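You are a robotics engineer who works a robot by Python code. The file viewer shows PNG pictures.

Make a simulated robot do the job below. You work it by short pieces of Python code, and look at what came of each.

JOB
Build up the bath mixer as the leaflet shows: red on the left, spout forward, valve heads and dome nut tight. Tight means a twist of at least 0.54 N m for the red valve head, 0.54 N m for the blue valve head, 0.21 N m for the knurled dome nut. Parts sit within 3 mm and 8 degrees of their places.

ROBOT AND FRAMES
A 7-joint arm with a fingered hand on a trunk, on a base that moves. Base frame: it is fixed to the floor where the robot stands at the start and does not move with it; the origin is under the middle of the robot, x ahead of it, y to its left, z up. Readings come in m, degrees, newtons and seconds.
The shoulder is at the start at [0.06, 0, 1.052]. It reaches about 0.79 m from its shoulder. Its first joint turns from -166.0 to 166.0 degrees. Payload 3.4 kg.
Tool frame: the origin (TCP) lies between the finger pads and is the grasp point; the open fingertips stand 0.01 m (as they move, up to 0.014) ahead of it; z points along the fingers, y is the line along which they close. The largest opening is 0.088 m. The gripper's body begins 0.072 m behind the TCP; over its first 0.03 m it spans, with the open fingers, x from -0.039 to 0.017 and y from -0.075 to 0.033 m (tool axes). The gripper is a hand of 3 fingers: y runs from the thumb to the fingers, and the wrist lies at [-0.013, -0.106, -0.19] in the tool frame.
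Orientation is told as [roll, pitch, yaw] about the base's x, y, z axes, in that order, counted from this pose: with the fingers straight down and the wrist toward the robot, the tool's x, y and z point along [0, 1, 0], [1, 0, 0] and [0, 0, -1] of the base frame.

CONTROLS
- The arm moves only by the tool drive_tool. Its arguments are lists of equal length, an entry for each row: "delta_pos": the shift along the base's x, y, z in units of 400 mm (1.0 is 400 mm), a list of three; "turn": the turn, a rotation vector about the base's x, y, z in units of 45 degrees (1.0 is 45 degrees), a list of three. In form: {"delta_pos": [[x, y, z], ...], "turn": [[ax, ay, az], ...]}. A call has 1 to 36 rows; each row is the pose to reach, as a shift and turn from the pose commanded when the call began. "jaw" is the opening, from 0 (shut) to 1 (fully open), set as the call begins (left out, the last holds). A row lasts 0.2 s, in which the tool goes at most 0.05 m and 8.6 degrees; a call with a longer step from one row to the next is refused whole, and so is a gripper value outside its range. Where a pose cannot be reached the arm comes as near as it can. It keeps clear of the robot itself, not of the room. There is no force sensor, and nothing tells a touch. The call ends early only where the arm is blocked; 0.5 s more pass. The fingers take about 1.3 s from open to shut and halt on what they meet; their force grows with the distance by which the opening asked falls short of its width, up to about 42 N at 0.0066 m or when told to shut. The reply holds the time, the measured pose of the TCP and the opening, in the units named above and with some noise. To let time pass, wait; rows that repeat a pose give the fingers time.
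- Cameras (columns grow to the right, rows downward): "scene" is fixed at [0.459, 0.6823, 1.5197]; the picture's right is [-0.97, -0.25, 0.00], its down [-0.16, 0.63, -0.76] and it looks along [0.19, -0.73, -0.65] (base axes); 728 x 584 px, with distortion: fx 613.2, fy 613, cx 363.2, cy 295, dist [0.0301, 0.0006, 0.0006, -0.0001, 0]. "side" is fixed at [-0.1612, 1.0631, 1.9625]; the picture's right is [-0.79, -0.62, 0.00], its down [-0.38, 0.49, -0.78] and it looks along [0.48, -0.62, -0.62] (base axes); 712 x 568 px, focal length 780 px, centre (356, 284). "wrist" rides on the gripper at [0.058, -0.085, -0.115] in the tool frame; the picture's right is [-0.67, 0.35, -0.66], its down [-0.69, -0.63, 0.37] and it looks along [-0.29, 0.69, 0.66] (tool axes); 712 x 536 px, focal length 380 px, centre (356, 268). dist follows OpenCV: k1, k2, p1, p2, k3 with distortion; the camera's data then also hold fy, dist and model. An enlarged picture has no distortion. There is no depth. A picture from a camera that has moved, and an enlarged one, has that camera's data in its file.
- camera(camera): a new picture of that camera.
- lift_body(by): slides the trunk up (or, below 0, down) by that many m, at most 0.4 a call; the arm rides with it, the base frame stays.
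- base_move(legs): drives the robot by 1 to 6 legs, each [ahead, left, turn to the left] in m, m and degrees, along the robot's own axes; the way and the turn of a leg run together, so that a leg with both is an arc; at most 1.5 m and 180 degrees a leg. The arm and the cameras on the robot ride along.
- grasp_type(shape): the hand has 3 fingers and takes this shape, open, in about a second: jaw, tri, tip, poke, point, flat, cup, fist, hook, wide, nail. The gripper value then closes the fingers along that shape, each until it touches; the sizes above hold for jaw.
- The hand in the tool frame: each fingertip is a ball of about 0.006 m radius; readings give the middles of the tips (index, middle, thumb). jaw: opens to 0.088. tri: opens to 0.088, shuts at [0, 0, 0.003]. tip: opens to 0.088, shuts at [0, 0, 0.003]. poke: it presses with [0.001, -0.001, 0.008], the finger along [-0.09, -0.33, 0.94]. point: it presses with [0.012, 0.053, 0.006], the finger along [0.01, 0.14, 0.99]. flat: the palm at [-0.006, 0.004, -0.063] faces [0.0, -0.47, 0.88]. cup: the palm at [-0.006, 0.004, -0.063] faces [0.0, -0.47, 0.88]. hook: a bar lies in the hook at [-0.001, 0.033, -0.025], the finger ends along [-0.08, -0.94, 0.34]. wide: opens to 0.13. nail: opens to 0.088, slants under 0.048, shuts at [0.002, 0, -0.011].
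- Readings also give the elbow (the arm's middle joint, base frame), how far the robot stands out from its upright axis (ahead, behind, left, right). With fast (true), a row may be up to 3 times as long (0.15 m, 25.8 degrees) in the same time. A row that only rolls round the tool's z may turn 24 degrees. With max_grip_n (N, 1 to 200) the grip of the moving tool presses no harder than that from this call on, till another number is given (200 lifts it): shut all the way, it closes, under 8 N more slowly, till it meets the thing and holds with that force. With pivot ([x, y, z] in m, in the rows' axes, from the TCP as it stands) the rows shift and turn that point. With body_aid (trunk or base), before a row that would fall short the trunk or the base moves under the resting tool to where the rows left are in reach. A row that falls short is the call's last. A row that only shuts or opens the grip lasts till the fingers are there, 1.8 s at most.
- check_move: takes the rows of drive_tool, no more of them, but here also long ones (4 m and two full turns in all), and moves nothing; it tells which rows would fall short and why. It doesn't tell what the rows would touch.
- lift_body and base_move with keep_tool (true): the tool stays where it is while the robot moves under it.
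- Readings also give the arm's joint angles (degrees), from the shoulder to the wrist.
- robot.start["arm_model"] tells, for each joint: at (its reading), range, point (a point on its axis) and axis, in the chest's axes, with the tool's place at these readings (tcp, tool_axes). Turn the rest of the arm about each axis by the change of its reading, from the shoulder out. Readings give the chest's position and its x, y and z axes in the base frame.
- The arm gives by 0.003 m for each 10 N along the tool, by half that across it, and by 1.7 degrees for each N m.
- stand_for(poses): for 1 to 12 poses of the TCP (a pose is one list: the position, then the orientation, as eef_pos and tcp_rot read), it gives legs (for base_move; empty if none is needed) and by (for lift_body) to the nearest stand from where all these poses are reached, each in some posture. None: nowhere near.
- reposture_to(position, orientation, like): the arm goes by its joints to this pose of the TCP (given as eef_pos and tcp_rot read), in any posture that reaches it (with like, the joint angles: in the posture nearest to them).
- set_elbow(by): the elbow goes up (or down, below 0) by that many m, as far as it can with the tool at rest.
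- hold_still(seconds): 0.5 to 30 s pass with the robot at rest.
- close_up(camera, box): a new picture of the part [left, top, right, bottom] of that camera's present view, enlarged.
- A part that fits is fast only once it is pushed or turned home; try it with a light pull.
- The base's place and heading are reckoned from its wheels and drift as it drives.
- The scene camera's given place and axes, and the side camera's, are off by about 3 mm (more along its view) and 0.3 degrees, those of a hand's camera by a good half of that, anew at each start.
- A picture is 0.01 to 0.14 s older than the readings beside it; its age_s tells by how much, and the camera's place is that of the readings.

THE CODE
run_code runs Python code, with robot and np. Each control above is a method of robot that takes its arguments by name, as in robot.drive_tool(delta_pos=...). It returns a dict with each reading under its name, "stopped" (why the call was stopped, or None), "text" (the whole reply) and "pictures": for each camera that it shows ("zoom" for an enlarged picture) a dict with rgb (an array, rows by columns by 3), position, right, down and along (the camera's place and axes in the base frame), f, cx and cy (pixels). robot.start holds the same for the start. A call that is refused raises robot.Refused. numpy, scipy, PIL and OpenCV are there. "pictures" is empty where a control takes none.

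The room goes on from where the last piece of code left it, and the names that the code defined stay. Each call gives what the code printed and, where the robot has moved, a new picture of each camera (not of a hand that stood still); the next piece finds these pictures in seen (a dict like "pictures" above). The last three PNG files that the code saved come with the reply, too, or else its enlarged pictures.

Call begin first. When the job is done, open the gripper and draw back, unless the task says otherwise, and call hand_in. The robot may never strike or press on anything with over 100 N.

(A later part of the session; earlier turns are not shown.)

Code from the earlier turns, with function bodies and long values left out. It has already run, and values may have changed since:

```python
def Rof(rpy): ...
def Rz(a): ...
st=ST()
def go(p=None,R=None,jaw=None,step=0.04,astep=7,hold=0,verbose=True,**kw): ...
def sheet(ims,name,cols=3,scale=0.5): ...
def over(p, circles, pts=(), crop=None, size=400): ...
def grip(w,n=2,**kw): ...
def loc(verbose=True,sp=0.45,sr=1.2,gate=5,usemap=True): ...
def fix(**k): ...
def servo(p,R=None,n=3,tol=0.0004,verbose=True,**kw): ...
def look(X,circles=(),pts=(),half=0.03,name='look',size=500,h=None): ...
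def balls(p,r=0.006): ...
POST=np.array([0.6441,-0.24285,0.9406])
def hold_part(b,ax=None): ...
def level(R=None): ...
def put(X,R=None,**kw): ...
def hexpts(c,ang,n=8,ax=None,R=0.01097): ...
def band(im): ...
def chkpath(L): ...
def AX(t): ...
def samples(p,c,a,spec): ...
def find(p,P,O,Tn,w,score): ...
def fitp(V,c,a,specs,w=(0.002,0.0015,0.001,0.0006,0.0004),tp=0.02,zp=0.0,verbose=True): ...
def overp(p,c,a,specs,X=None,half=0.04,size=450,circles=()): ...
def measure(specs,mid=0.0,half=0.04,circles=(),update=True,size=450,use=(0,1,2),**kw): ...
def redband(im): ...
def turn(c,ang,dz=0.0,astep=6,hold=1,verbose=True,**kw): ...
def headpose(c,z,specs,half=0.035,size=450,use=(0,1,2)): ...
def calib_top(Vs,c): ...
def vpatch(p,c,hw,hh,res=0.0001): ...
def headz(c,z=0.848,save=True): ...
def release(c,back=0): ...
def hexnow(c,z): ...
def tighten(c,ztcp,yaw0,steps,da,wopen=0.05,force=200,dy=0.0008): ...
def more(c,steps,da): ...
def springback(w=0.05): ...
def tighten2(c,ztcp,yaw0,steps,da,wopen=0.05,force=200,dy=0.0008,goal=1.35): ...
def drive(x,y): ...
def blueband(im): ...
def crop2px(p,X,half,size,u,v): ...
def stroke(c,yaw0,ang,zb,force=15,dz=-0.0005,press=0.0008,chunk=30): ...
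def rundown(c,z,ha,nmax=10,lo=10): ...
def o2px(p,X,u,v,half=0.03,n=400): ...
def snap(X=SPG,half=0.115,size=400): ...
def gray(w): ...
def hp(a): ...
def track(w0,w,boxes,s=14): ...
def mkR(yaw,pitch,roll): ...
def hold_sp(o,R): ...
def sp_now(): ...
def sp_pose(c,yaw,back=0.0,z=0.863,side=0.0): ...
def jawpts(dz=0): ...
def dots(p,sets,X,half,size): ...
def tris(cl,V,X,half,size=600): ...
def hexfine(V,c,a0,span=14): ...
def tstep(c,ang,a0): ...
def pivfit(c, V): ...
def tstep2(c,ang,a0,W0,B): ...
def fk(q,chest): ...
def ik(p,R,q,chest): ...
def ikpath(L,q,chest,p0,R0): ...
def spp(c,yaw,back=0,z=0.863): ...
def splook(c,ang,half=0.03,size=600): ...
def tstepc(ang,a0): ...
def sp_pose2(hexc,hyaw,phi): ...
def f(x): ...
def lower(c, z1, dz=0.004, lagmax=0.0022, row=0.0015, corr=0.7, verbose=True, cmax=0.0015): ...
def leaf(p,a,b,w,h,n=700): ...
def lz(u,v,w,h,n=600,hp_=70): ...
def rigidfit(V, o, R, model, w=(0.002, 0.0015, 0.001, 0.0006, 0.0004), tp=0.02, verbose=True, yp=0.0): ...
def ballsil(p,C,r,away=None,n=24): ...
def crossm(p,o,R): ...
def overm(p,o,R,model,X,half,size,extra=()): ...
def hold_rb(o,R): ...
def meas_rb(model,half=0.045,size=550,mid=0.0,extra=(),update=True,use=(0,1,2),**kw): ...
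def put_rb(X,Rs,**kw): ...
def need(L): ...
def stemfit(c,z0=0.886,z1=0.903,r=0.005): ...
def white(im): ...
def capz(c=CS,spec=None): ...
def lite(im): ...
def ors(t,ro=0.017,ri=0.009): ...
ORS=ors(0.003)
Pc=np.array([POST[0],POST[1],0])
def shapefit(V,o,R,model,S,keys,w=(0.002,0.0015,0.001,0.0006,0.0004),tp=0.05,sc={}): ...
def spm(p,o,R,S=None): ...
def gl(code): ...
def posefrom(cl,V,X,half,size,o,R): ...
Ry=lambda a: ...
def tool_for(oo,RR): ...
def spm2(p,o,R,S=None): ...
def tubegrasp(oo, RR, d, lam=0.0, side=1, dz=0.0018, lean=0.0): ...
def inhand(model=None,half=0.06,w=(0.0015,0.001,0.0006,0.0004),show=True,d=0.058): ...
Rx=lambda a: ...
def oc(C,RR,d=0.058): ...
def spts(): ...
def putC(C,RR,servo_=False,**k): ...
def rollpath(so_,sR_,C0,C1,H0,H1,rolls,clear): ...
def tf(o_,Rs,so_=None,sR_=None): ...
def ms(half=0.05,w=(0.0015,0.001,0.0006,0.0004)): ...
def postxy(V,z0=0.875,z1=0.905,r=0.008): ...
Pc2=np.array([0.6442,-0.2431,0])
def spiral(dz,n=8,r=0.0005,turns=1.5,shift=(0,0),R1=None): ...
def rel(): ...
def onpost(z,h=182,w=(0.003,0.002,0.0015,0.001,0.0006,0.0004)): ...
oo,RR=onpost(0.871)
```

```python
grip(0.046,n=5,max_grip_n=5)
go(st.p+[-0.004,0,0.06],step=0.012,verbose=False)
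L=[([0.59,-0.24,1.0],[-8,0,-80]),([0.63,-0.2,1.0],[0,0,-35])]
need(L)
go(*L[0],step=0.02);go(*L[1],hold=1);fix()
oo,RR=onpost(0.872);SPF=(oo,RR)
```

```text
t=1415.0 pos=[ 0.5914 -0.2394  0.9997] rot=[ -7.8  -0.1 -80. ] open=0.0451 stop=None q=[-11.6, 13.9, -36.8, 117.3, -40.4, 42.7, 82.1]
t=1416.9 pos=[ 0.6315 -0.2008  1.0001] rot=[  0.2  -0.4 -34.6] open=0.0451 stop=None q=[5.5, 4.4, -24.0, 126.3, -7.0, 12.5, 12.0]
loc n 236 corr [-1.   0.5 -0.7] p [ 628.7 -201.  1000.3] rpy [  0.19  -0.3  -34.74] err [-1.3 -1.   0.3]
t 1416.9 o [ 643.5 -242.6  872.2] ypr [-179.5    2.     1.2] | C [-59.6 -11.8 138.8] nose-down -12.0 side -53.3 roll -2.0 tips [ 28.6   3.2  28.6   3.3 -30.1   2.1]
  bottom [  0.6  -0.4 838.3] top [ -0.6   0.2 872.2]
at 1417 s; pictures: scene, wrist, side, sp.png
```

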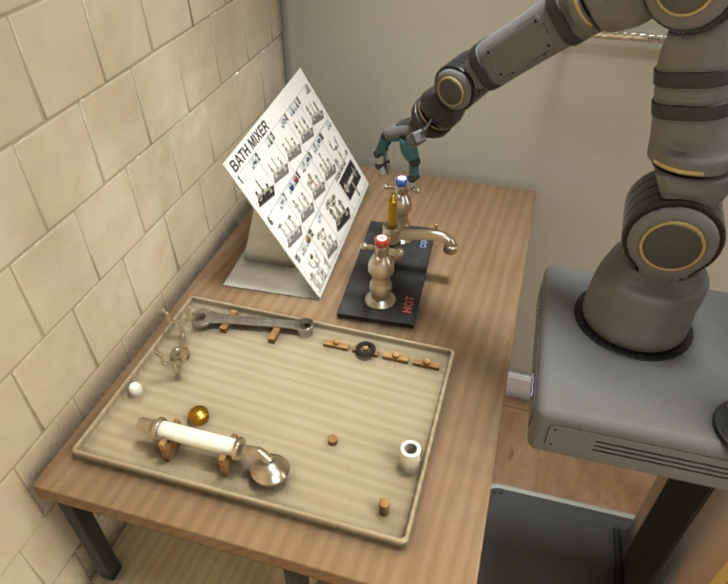

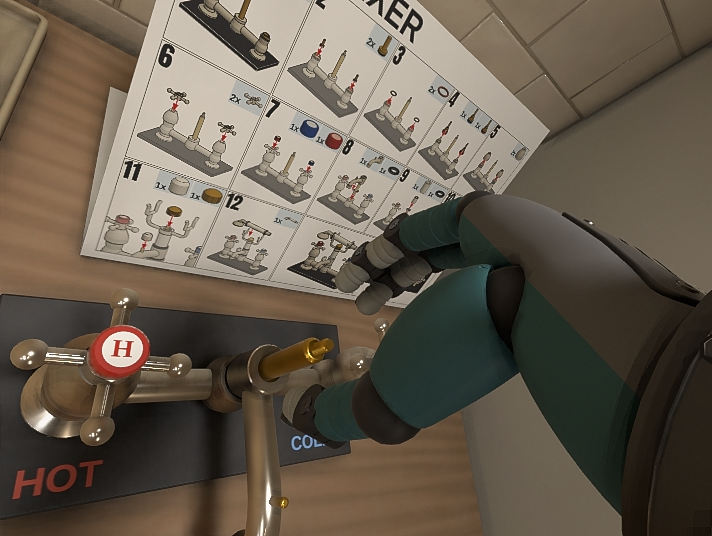

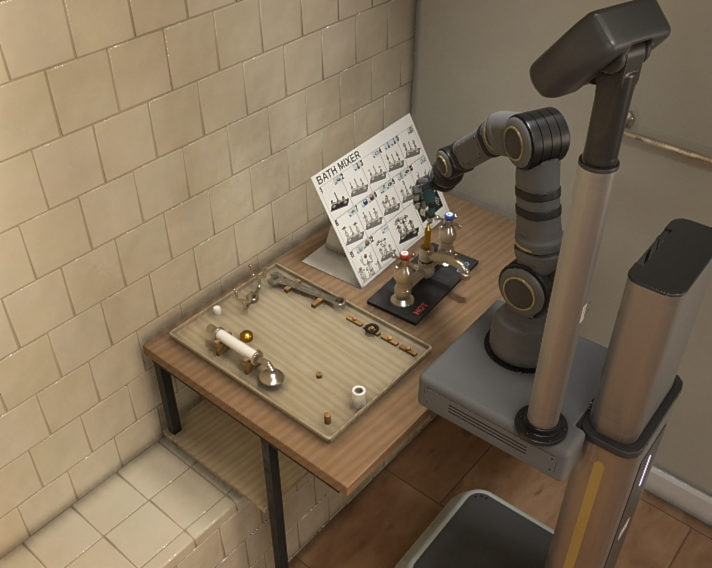

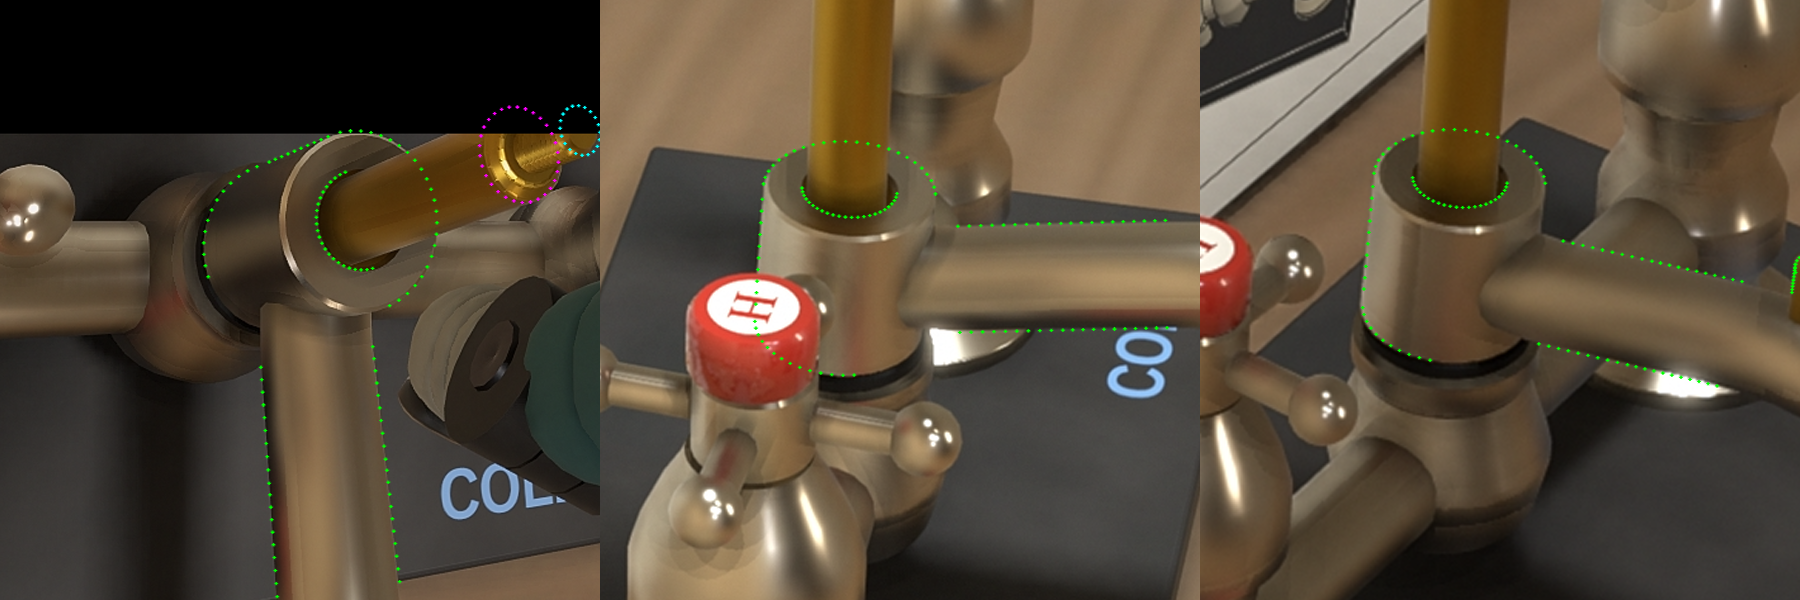

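```python
O2=np.array([0.6358,-0.0163,0.7743])
L=[([0.64,-0.06,0.98],[0,0,-65]),([O2[0],O2[1],0.86],[0,0,-88]),([O2[0],O2[1],0.80],[0,0,-88])]
need(L+[([O2[0],O2[1],0.778],[0,0,-88])])
grip(0.040,n=1,max_grip_n=3)
go(*L[0],step=0.03);go(*L[1],step=0.025);go(*L[2],step=0.015,hold=1);fix()
hold_part(O2);b,a=measure(ORS,tp=0.3);print(b,a,st.last['fingertips'])
```

```text
t=1419.3 pos=[ 0.6397 -0.0592  0.9795] rot=[ -0.1  -0.1 -65.2] open=0.0406 stop=None q=[-26.3, 9.3, -21.6, 125.1, -48.4, 43.8, 105.6]
t=1421.6 pos=[ 0.6372 -0.0159  0.8595] rot=[ -0.1   0.  -87.9] open=0.0406 stop=None q=[-32.3, 37.6, -20.3, 113.5, -34.3, 45.3, 130.3]
t=1422.8 pos=[ 0.6398 -0.0162  0.7988] rot=[ -0.1   0.  -88. ] open=0.0406 stop=None q=[-32.1, 49.6, -19.8, 109.2, -33.8, 38.9, 134.7]
loc n 1 corr [0. 0. 0.] p [638.  -15.9 798.7] rpy [ -0.15   0.02 -87.98] err [ 2.2  0.4 -1.3]
fitp [636.06 -16.49 774.24   0.88  -0.13] n 180 med 0.102
[ 0.6361 -0.0165  0.7742] [ 0.0153 -0.0024  0.9999] [[0.0081, 0.0259, 0.0025], [-0.0071, 0.0259, 0.0028], [0.0003, -0.0266, 0.0016]]
at 1423 s; pictures: scene, wrist, side, look.png
```

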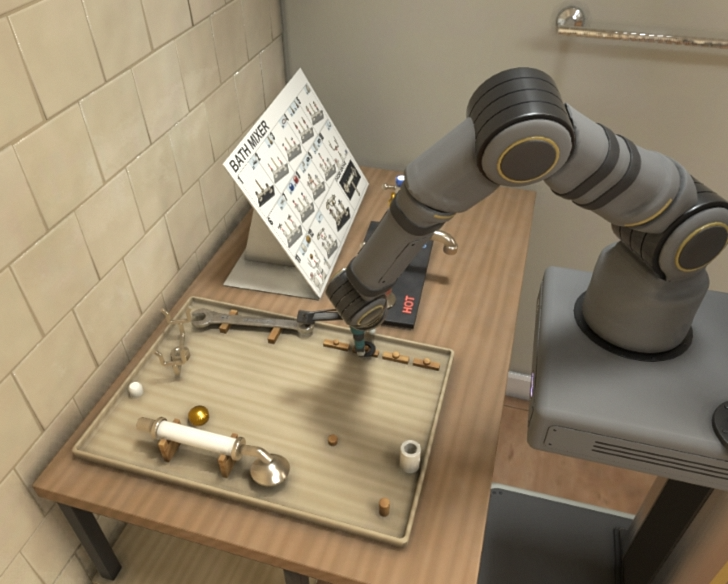

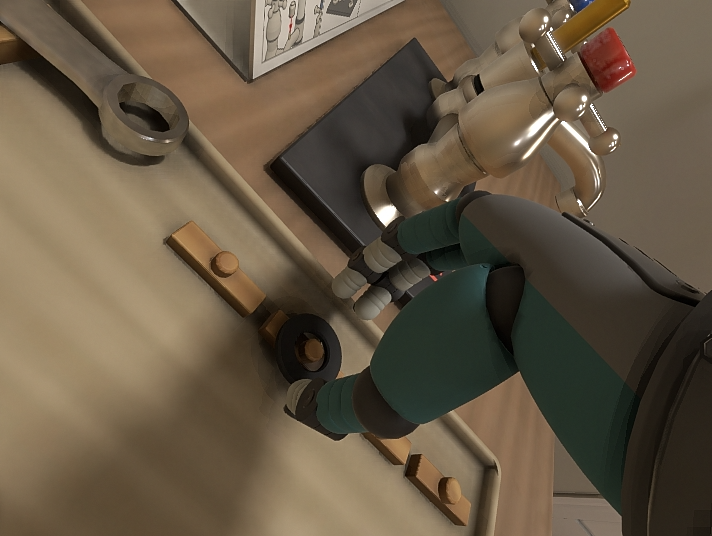

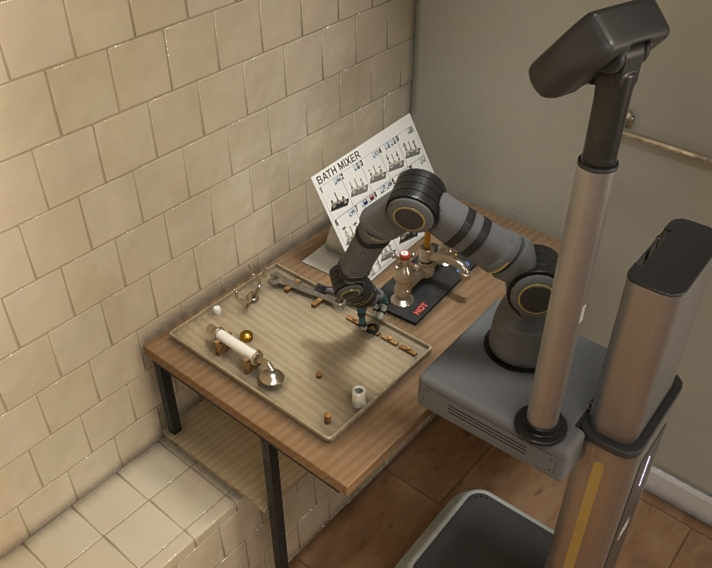

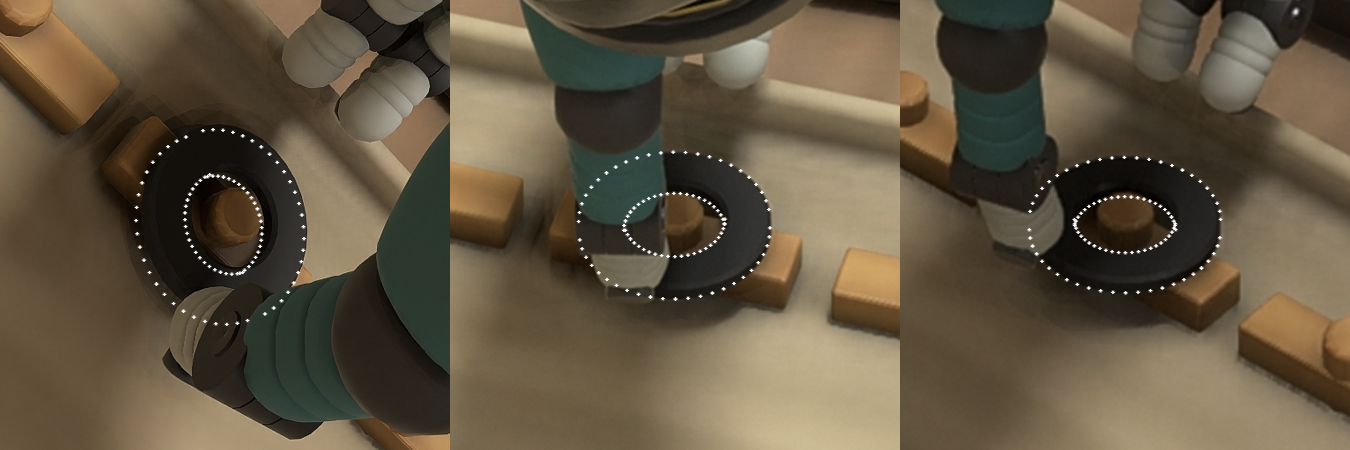

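```python
O2=b.copy()
go([O2[0],O2[1]-0.0003,0.786],Rof([0,0,-88]),step=0.006,hold=1,verbose=False);fix()
servo([O2[0],O2[1]-0.0003,0.7777],Rof([0,0,-88]),step=0.003)
hold_part(O2);b,a=measure(ORS,tp=0.3);print(b,st.hb,st.last['fingertips'])
sheet([over(p,balls(p),crop=(O2,0.04),size=500) for p in st.V],'look',3,1)
```

```text
loc n 1 corr [0. 0. 0.] p [635.1 -17.4 785.9] rpy [ -0.15   0.02 -87.96] err [-1.  -0.6 -0.1]
servo 2 [636.2 -16.2 778.4] [  0.28  -0.42 -88.34] open 0.04 q [-32.6, 53.6, -20.1, 107.6, -33.6, 37.0, 136.9]
fitp [636.04 -16.83 774.05   0.93   0.  ] n 192 med 0.147
[ 0.636  -0.0168  0.7741] [-0.0002  0.0005  0.0043] [[0.0081, 0.0259, 0.0025], [-0.0071, 0.0237, 0.0033], [0.0003, -0.0266, 0.0016]]
at 1426 s; pictures: scene, wrist, side, look.png
```

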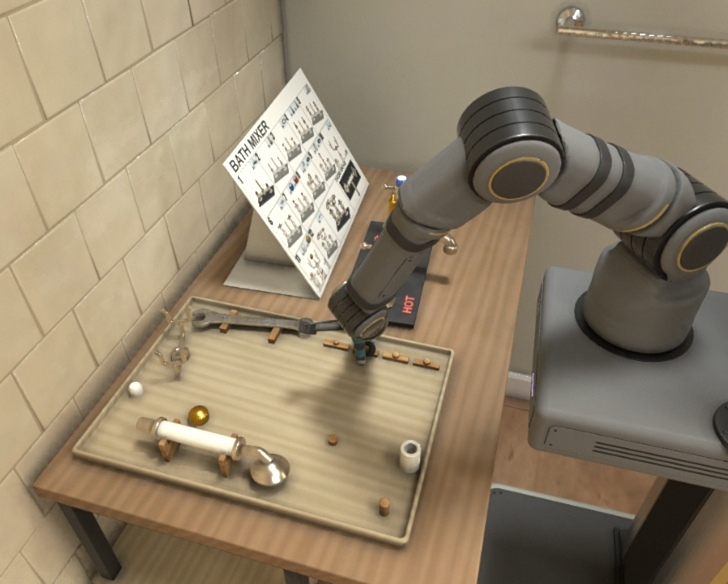

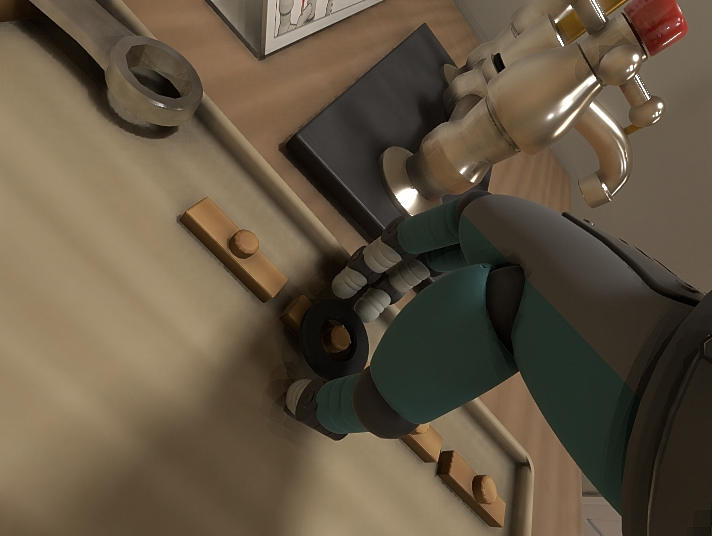

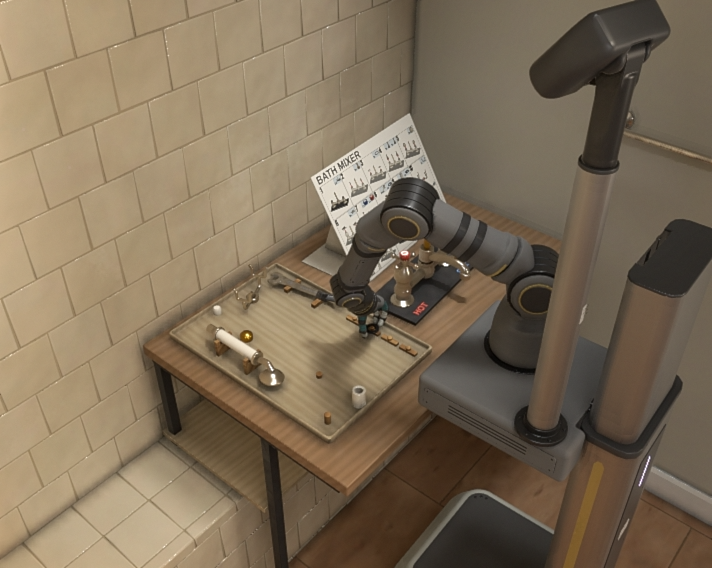

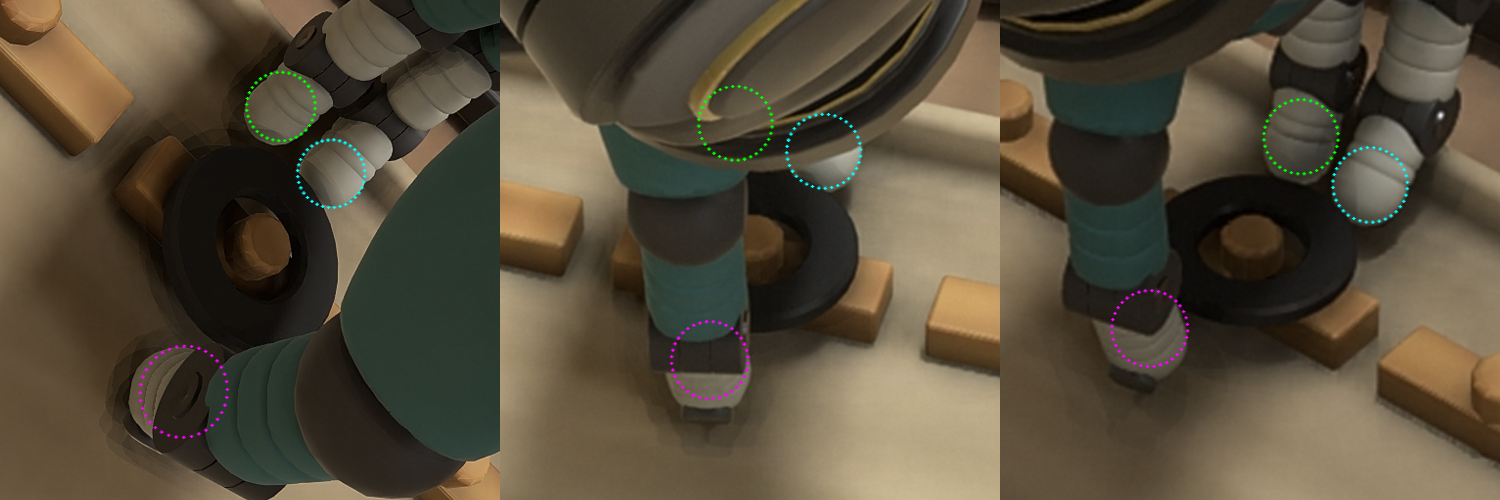

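```python
go(st.p+[0,0,-0.0006],hold=1,verbose=False)
r=grip(0.026,n=6,max_grip_n=3);print(r['opening'],r['fingertips']);loc()
b,a=measure(ORS);print(st.hb,a)
go(st.p+[0,0,0.014],step=0.003,hold=1,verbose=False);loc()
b,a=measure(ORS);print(b,st.hb,a,st.last['opening'])
```

```text
0.0309 [[0.0074, 0.0202, 0.0035], [-0.0069, 0.0201, 0.0019], [0.0002, -0.0222, 0.0024]]
loc n 1 corr [0. 0. 0.] p [635.7 -17.7 777.9] rpy [  0.24  -0.39 -88.55] err [-0.6 -1.5  0.1]
fitp [635.67 -16.76 775.1    1.13  -0.62] n 164 med 0.107
[ 0.     -0.001   0.0028] [ 0.0197 -0.0109  0.9997]
loc n 3 corr [0. 0. 0.] p [635.1 -16.7 787.8] rpy [  0.21   0.42 -88.42] err [-1.1 -0.5 -4. ]
fitp [635.32 -15.92 785.45  -0.84  -2.68] n 225 med 0.149
[ 0.6353 -0.0159  0.7855] [ 0.0002 -0.0008  0.0023] [-0.0147 -0.0468  0.9988] 0.0304
at 1430 s; pictures: scene, wrist, side, look.png
```

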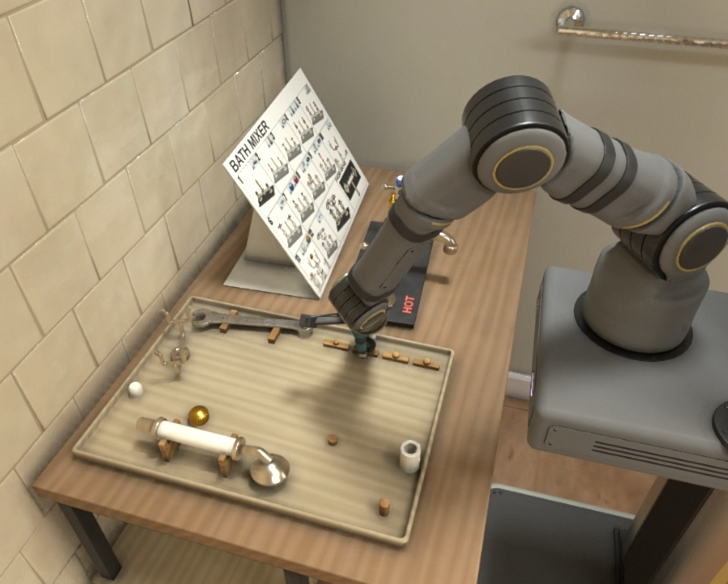

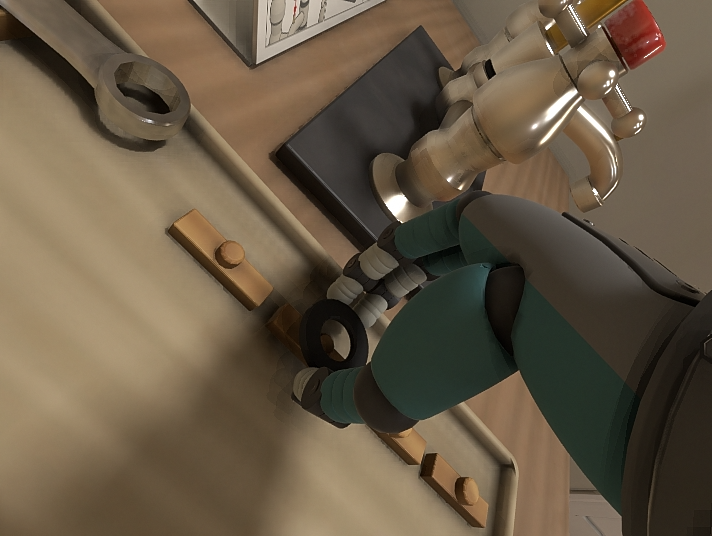

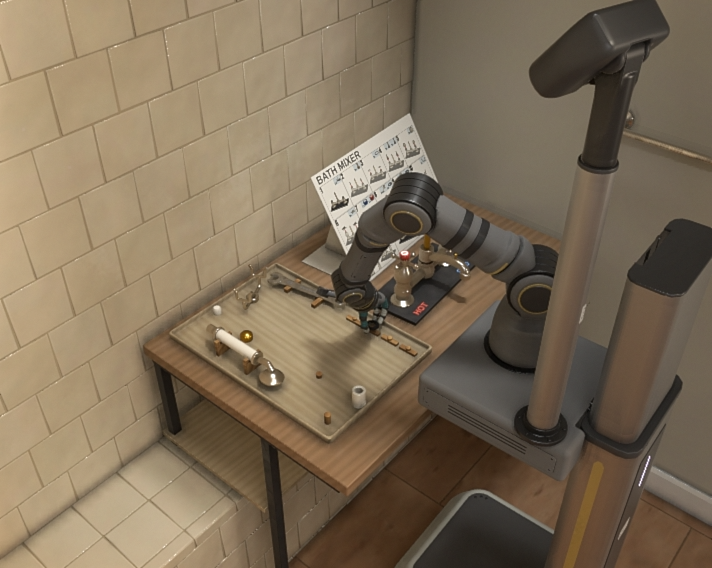

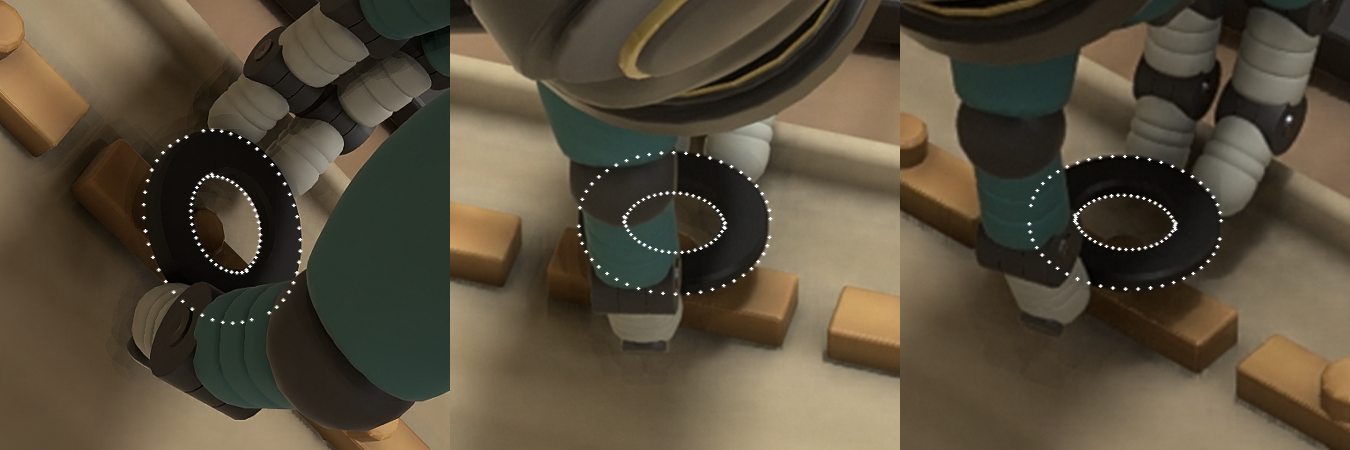

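```python
fix()
L=[([0.636,-0.016,0.84],[0,0,-88]),([0.64,-0.03,0.975],[0,0,-65]),([0.644,-0.243,0.975],[0,0,-50])]
need(L+[([0.644,-0.243,0.888],[0,0,-50])])
go(*L[0],step=0.012);go(*L[1],step=0.025);go(*L[2],step=0.03,hold=1);fix()
b,a=measure(ORS,circles=[(POST,0.004)])
put(Pc2+[0,0,0.949],level())
b,a=measure(ORS,circles=[(POST,0.004)])
put(Pc2+[0,0,0.934],level(),step=0.005)
b,a=measure(ORS,circles=[(Pc+[0,0,0.925],0.008)]);print(b-Pc2,a,st.hb)
```

```text
loc n 3 corr [0. 0. 0.] p [635.1 -16.7 787.8] rpy [  0.21   0.42 -88.42] err [-1.1 -0.5 -4. ]
t=1431.8 pos=[ 0.6355 -0.0155  0.8394] rot=[ -0.2   0.2 -87.8] open=0.0304 stop=None q=[-33.1, 41.5, -21.2, 112.8, -33.3, 42.3, 131.0]
t=1433.4 pos=[ 0.6402 -0.0318  0.9746] rot=[  0.2   0.1 -65. ] open=0.0304 stop=None q=[-34.8, 11.2, -25.7, 124.2, -46.0, 44.9, 108.0]
t=1436.2 pos=[ 0.6451 -0.2434  0.9744] rot=[ -0.1   0.1 -49.9] open=0.0304 stop=None q=[8.0, 15.8, -23.0, 118.2, -28.6, 14.0, 47.3]
loc n 216 corr [ 0.4  0.9 -0.7] p [ 644.3 -243.2  974.4] rpy [ -0.02   0.06 -50.04] err [ 0.3 -0.2 -0.6]
fitp [ 644.11 -243.21  971.66    0.1    -1.61] n 233 med 0.109
servo 1 [ 644.2 -242.9  951.6] [ -0.87  -1.28 -50.  ] open 0.0304 q [0.5, 20.2, -30.6, 119.9, -34.1, 8.6, 55.6]
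fitp [ 644.08 -242.68  949.14   -0.43   -0.45] n 220 med 0.11
servo 2 [ 644.4 -243.3  936.2] [ -1.72  -1.3  -50.05] open 0.0304 q [-3.2, 23.9, -34.2, 119.9, -34.8, 6.2, 58.2]
fitp [ 644.13 -243.32  933.47   -0.32    0.66] n 214 med 0.116
[-0.0001 -0.0002  0.9335] [-0.0055  0.0115  0.9999] [-0.0002 -0.0002  0.0027]
at 1440 s; pictures: scene, wrist, side, look.png
```

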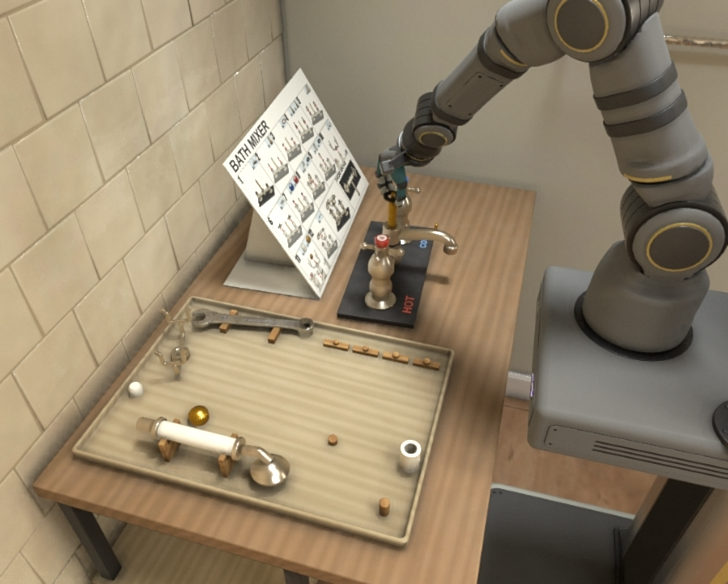

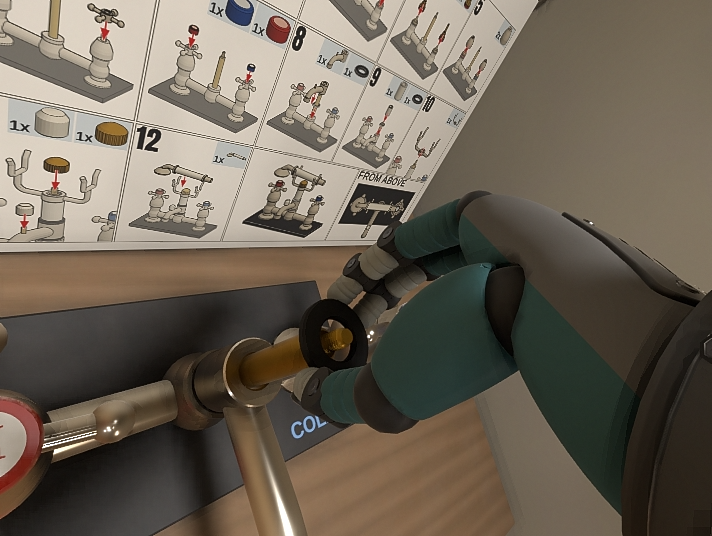

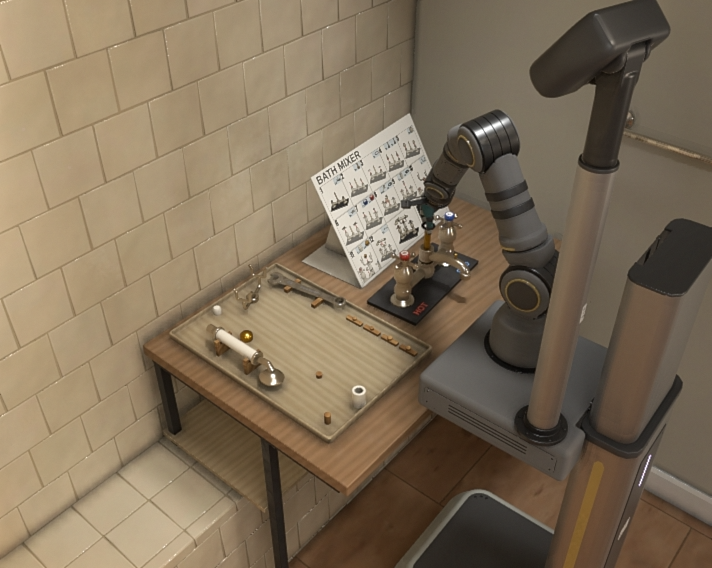

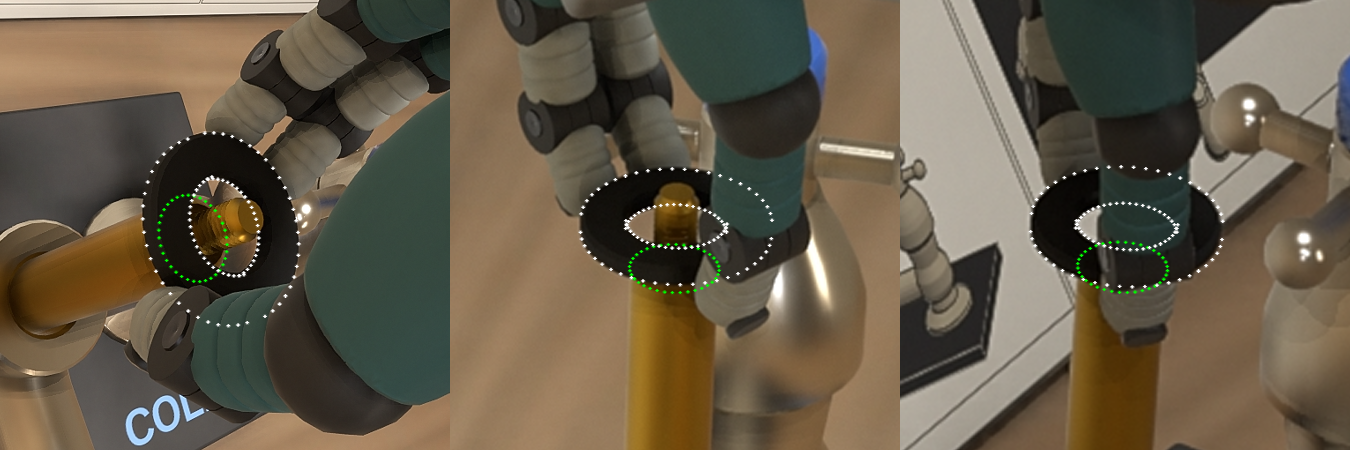

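```python
ok=lower(Pc2,0.918,dz=0.004,cmax=0.0008,corr=0.5)
b,a=measure(ORS);print(ok,b-Pc2,a,st.hb)
if ok and b[2]<0.9205 and a[2]>0.995:
    ok=lower(Pc2,0.889,dz=0.0075,cmax=0.0008,corr=0.5)
    b,a=measure(ORS);print(ok,b-Pc2,a,st.hb,st.last['joint angles'])
```

```text
z cmd 929.5 err [ 0.5 -0.2  0.1] 0.0304
z cmd 925.5 err [ 0.2 -0.7  1.1] 0.0304
z cmd 921.5 err [0.  0.2 1. ] 0.0304
z cmd 918.0 err [0.2 0.2 0. ] 0.0304
fitp [ 644.48 -243.14  917.81   -0.25    0.74] n 206 med 0.14
True [ 0.0003 -0.      0.9178] [-0.0044  0.0129  0.9999] [-0.0003  0.0001  0.003 ]
z cmd 910.3 err [0.4 0.2 0.4] 0.0304
z cmd 902.8 err [-0.3  0.3  0.7] 0.0304
z cmd 895.3 err [-0.4 -0.6  0.7] 0.0304
z cmd 889.0 err [-0.4  0.8  0.8] 0.0304
fitp [ 643.89 -242.02  890.11   -0.15    0.51] n 186 med 0.128
True [-0.0003  0.0011  0.8901] [-0.0026  0.0088  1.    ] [-0.     -0.0001  0.0027] [-7.4, 33.8, -38.7, 119.9, -32.0, -1.9, 61.5]
at 1450 s; pictures: scene, wrist, side, look.png
```

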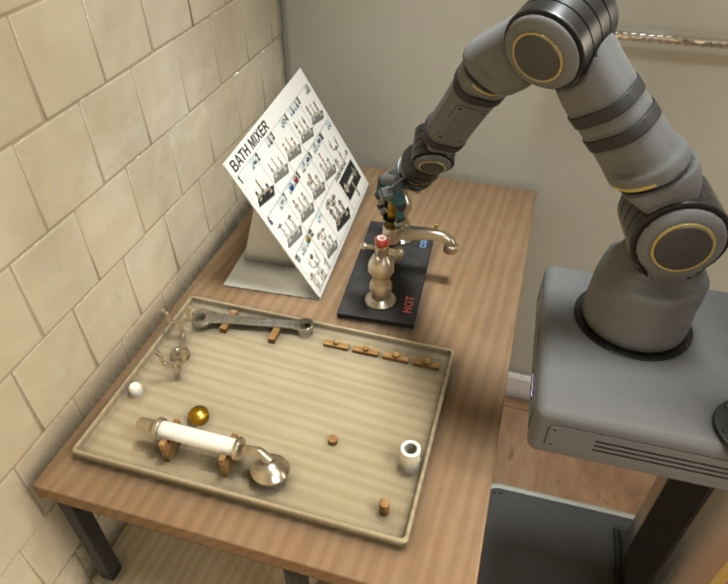

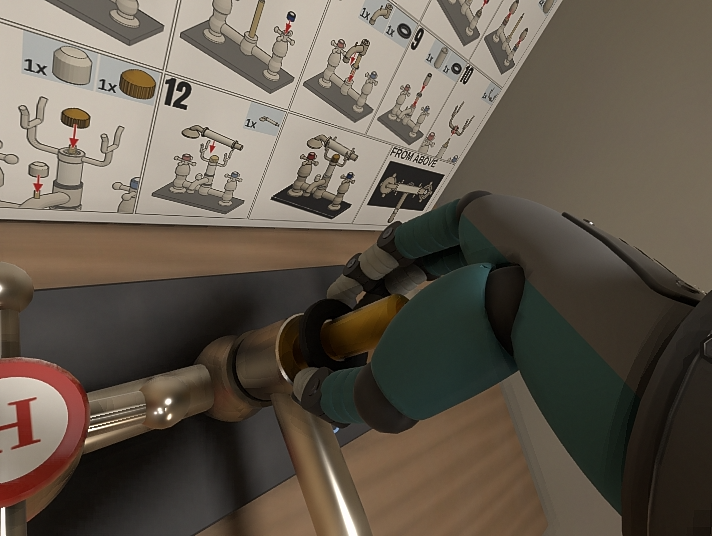

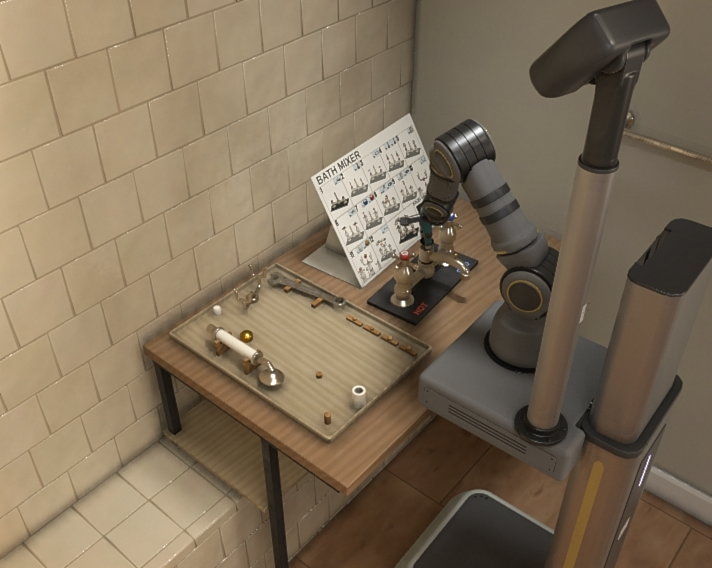

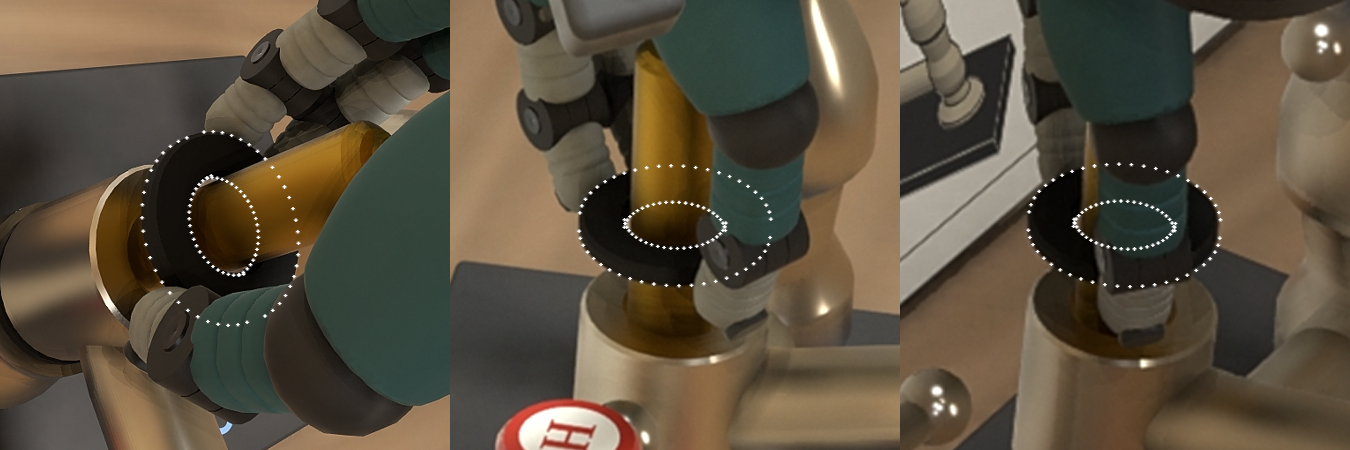

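```python
grip(0.042,n=4)
go(st.p+[0,0,0.09],step=0.015,hold=1);fix()
X=Pc2+[0,0,0.8738]
V=look(X,half=0.04,name=None)
b,a=fitp(V,X,np.array([0,0,1.]),ORS[:2])
ims=[overp(p,b,a,ORS,X,0.04,450,()) for p in V];print(b-Pc2,a)
sheet(ims,'ring',3,1)
SL=np.array([0.5215,0.1783,0.8046])
L=[([0.66,-0.10,0.99],[0,0,-30]),([0.68,0.05,0.95],[0,0,30]),([0.58,0.16,0.90],[0,0,85]),([SL[0],SL[1],0.835],[0,0,85])]
L2=L+[([SL[0],SL[1],0.795],[0,0,85]),([0.56,0.12,0.99],[0,0,80]),([0.644,-0.243,0.99],[0,0,20]),([0.644,-0.243,0.9],[0,0,20])]
print(chkpath(L2))
ikpath([(np.array(p),Rof(r)) for p,r in L2],np.array(st.last['joint angles']),np.array(st.last['chest position']),st.p,st.R)
```

```text
t=1453.8 pos=[ 0.6456 -0.2446  0.9828] rot=[ -1.8  -1.5 -49.9] open=0.0409 stop=None q=[0.8, 15.4, -29.5, 118.4, -31.9, 14.9, 50.8]
loc n 217 corr [ 0.4  1.3 -0.3] p [ 645.2 -243.5  982.7] rpy [ -1.79  -1.44 -50.  ] err [ 0.7 -0.7  0.8]
fitp [ 644.08 -242.39  874.     -2.3    -0.66] n 127 med 0.061
[-0.0001  0.0007  0.874 ] [-0.0401 -0.0115  0.9991]
(20, 'every row is in reach')
[ 0.66 -0.1   0.99] [-14.   4. -25. 129. -39.  15.  54.] e 0.0000 elbow [ 0.32 -0.    1.36]
[0.68 0.05 0.95] [ 40.  19.  41. 124.  37.  13. -69.] e 0.0001 elbow [ 0.36 -0.05  1.35]
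[0.58 0.16 0.9 ] [ 39.  34.  52. 126.  23.  25. -99.] e 0.0000 elbow [ 0.41 -0.08  1.31]
[0.522 0.178 0.835] [  37.   46.   51.  136.   22.    6. -105.] e 0.0000 elbow [ 0.44 -0.1   1.27]
[0.522 0.178 0.795] [  34.   56.   46.  132.   19.    1. -108.] e 0.0001 elbow [ 0.47 -0.11  1.23]
[0.56 0.12 0.99] [  79.   11.   85.  132.   37.   44. -102.] e 0.0000 elbow [ 0.31 -0.04  1.36]
[ 0.644 -0.243  0.99 ] [ 82.  30.  44. 102.  19.  40. -78.] e 0.0000 elbow [ 0.31 -0.15  1.32]
[ 0.644 -0.243  0.9  ] [ 79.  43.  41. 104.  17.  28. -84.] e 0.0000 elbow [ 0.32 -0.19  1.28]
at 1454 s; pictures: scene, wrist, side, ring.png
```

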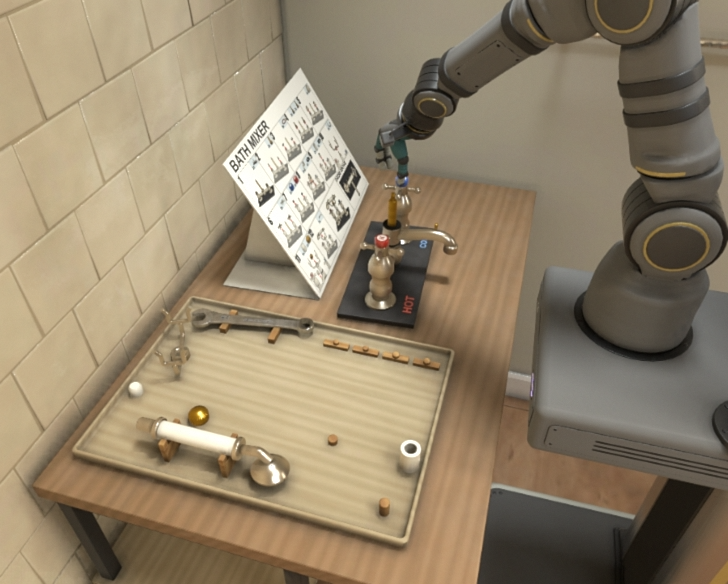

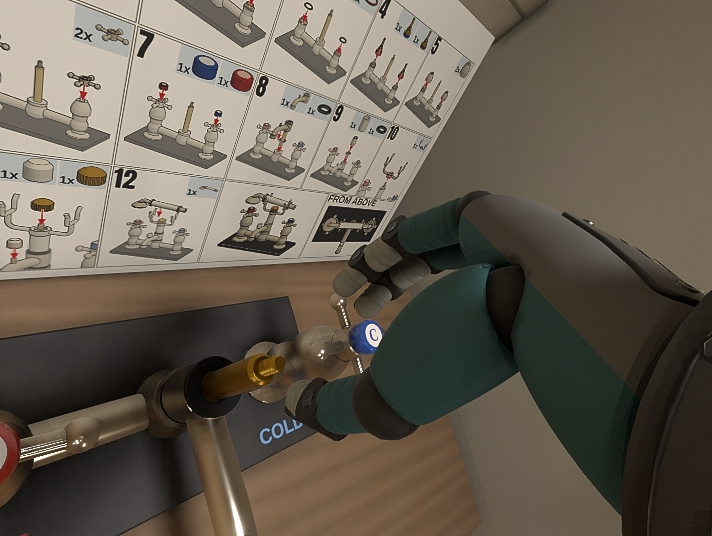

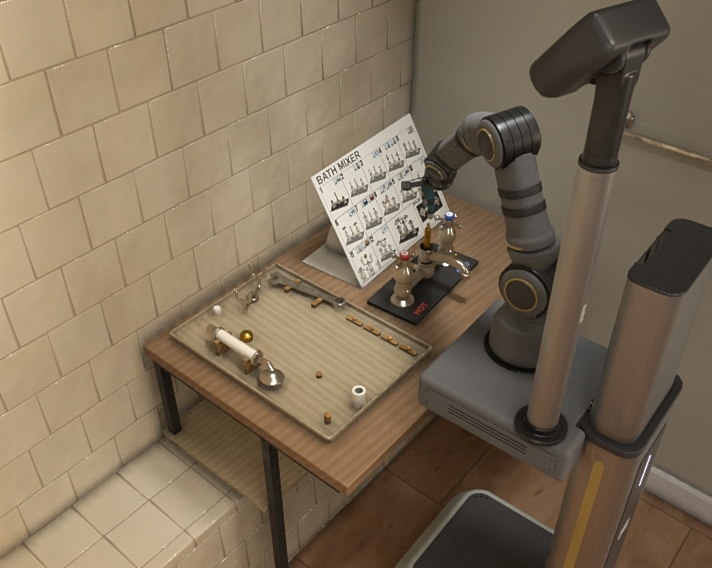

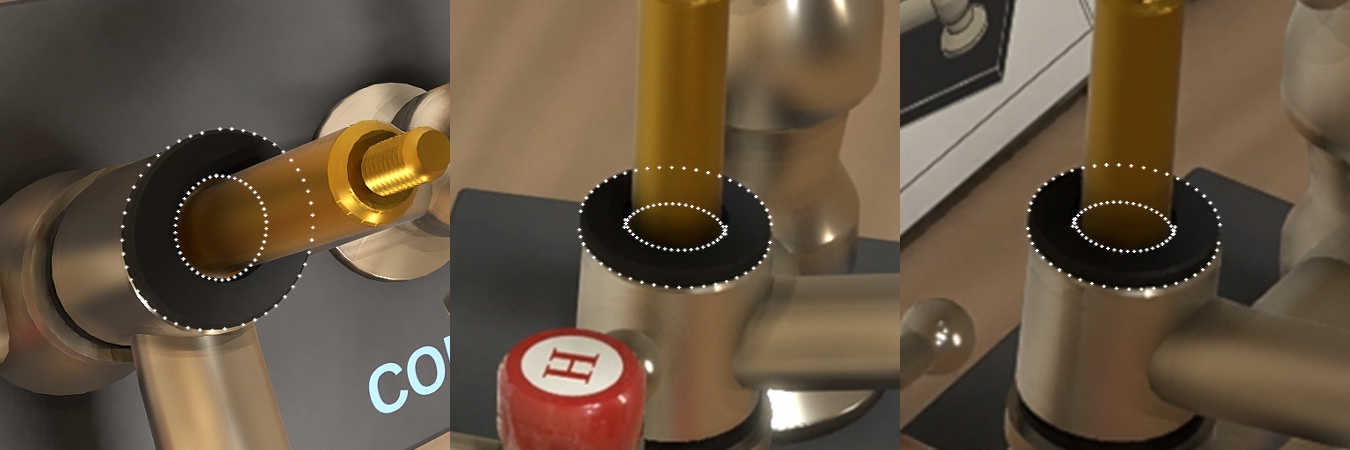

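```python
L=[([0.66,-0.10,0.99],[0,0,-30]),([0.68,0.05,0.95],[0,0,30]),([0.58,0.16,0.90],[0,0,100]),([SL[0],SL[1],0.835],[0,0,100])]
need(L+[([SL[0],SL[1],0.795],[0,0,100])])
for l in L: go(*l,step=0.03)
go(hold=1);fix()
SLS=[('rim',-0.0008,0.014,'far',white),('cyl',-0.034,-0.004,0.014,None),('rim',-0.039,0.014,'near',None),('rim',0,0.0094,'near',None)]
hold_part(SL);b,a=measure(SLS,mid=-0.018,tp=0.3,size=550);print(b,a)
```

```text
t=1455.3 pos=[ 0.6603 -0.0992  0.9907] rot=[  0.    0.  -29.8] open=0.0409 stop=None q=[-12.5, 4.4, -23.9, 128.5, -38.4, 15.4, 53.2]
t=1457.7 pos=[0.6816 0.0501 0.9487] rot=[ 0.   0.1 30. ] open=0.0409 stop=None q=[42.9, 20.6, 43.8, 123.0, 29.9, 12.4, -62.8]
t=1460.1 pos=[0.582  0.1609 0.8994] rot=[  0.2   0.2 100.3] open=0.0409 stop=None q=[38.7, 41.7, 54.4, 118.1, 6.8, 36.6, -97.8]
t=1461.1 pos=[0.5232 0.1796 0.8334] rot=[  0.1   0.2 100.2] open=0.0409 stop=None q=[34.6, 48.9, 50.0, 128.7, 4.3, 19.3, -99.6]
t=1461.6 pos=[0.5235 0.1795 0.8337] rot=[  0.2   0.2 100.2] open=0.0409 stop=None q=[34.6, 48.8, 50.0, 128.6, 4.4, 19.4, -99.6]
loc n 0 corr [0. 0. 0.] p [522.5 178.7 833.6] rpy [  0.19   0.22 100.19] err [ 1.   0.4 -1.4]
fitp [522.46 178.29 804.03   0.31   0.4 ] n 247 med 0.102
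[0.5225 0.1783 0.804 ] [0.0055 0.007  1.    ]
at 1462 s; pictures: scene, wrist, side, look.png
```

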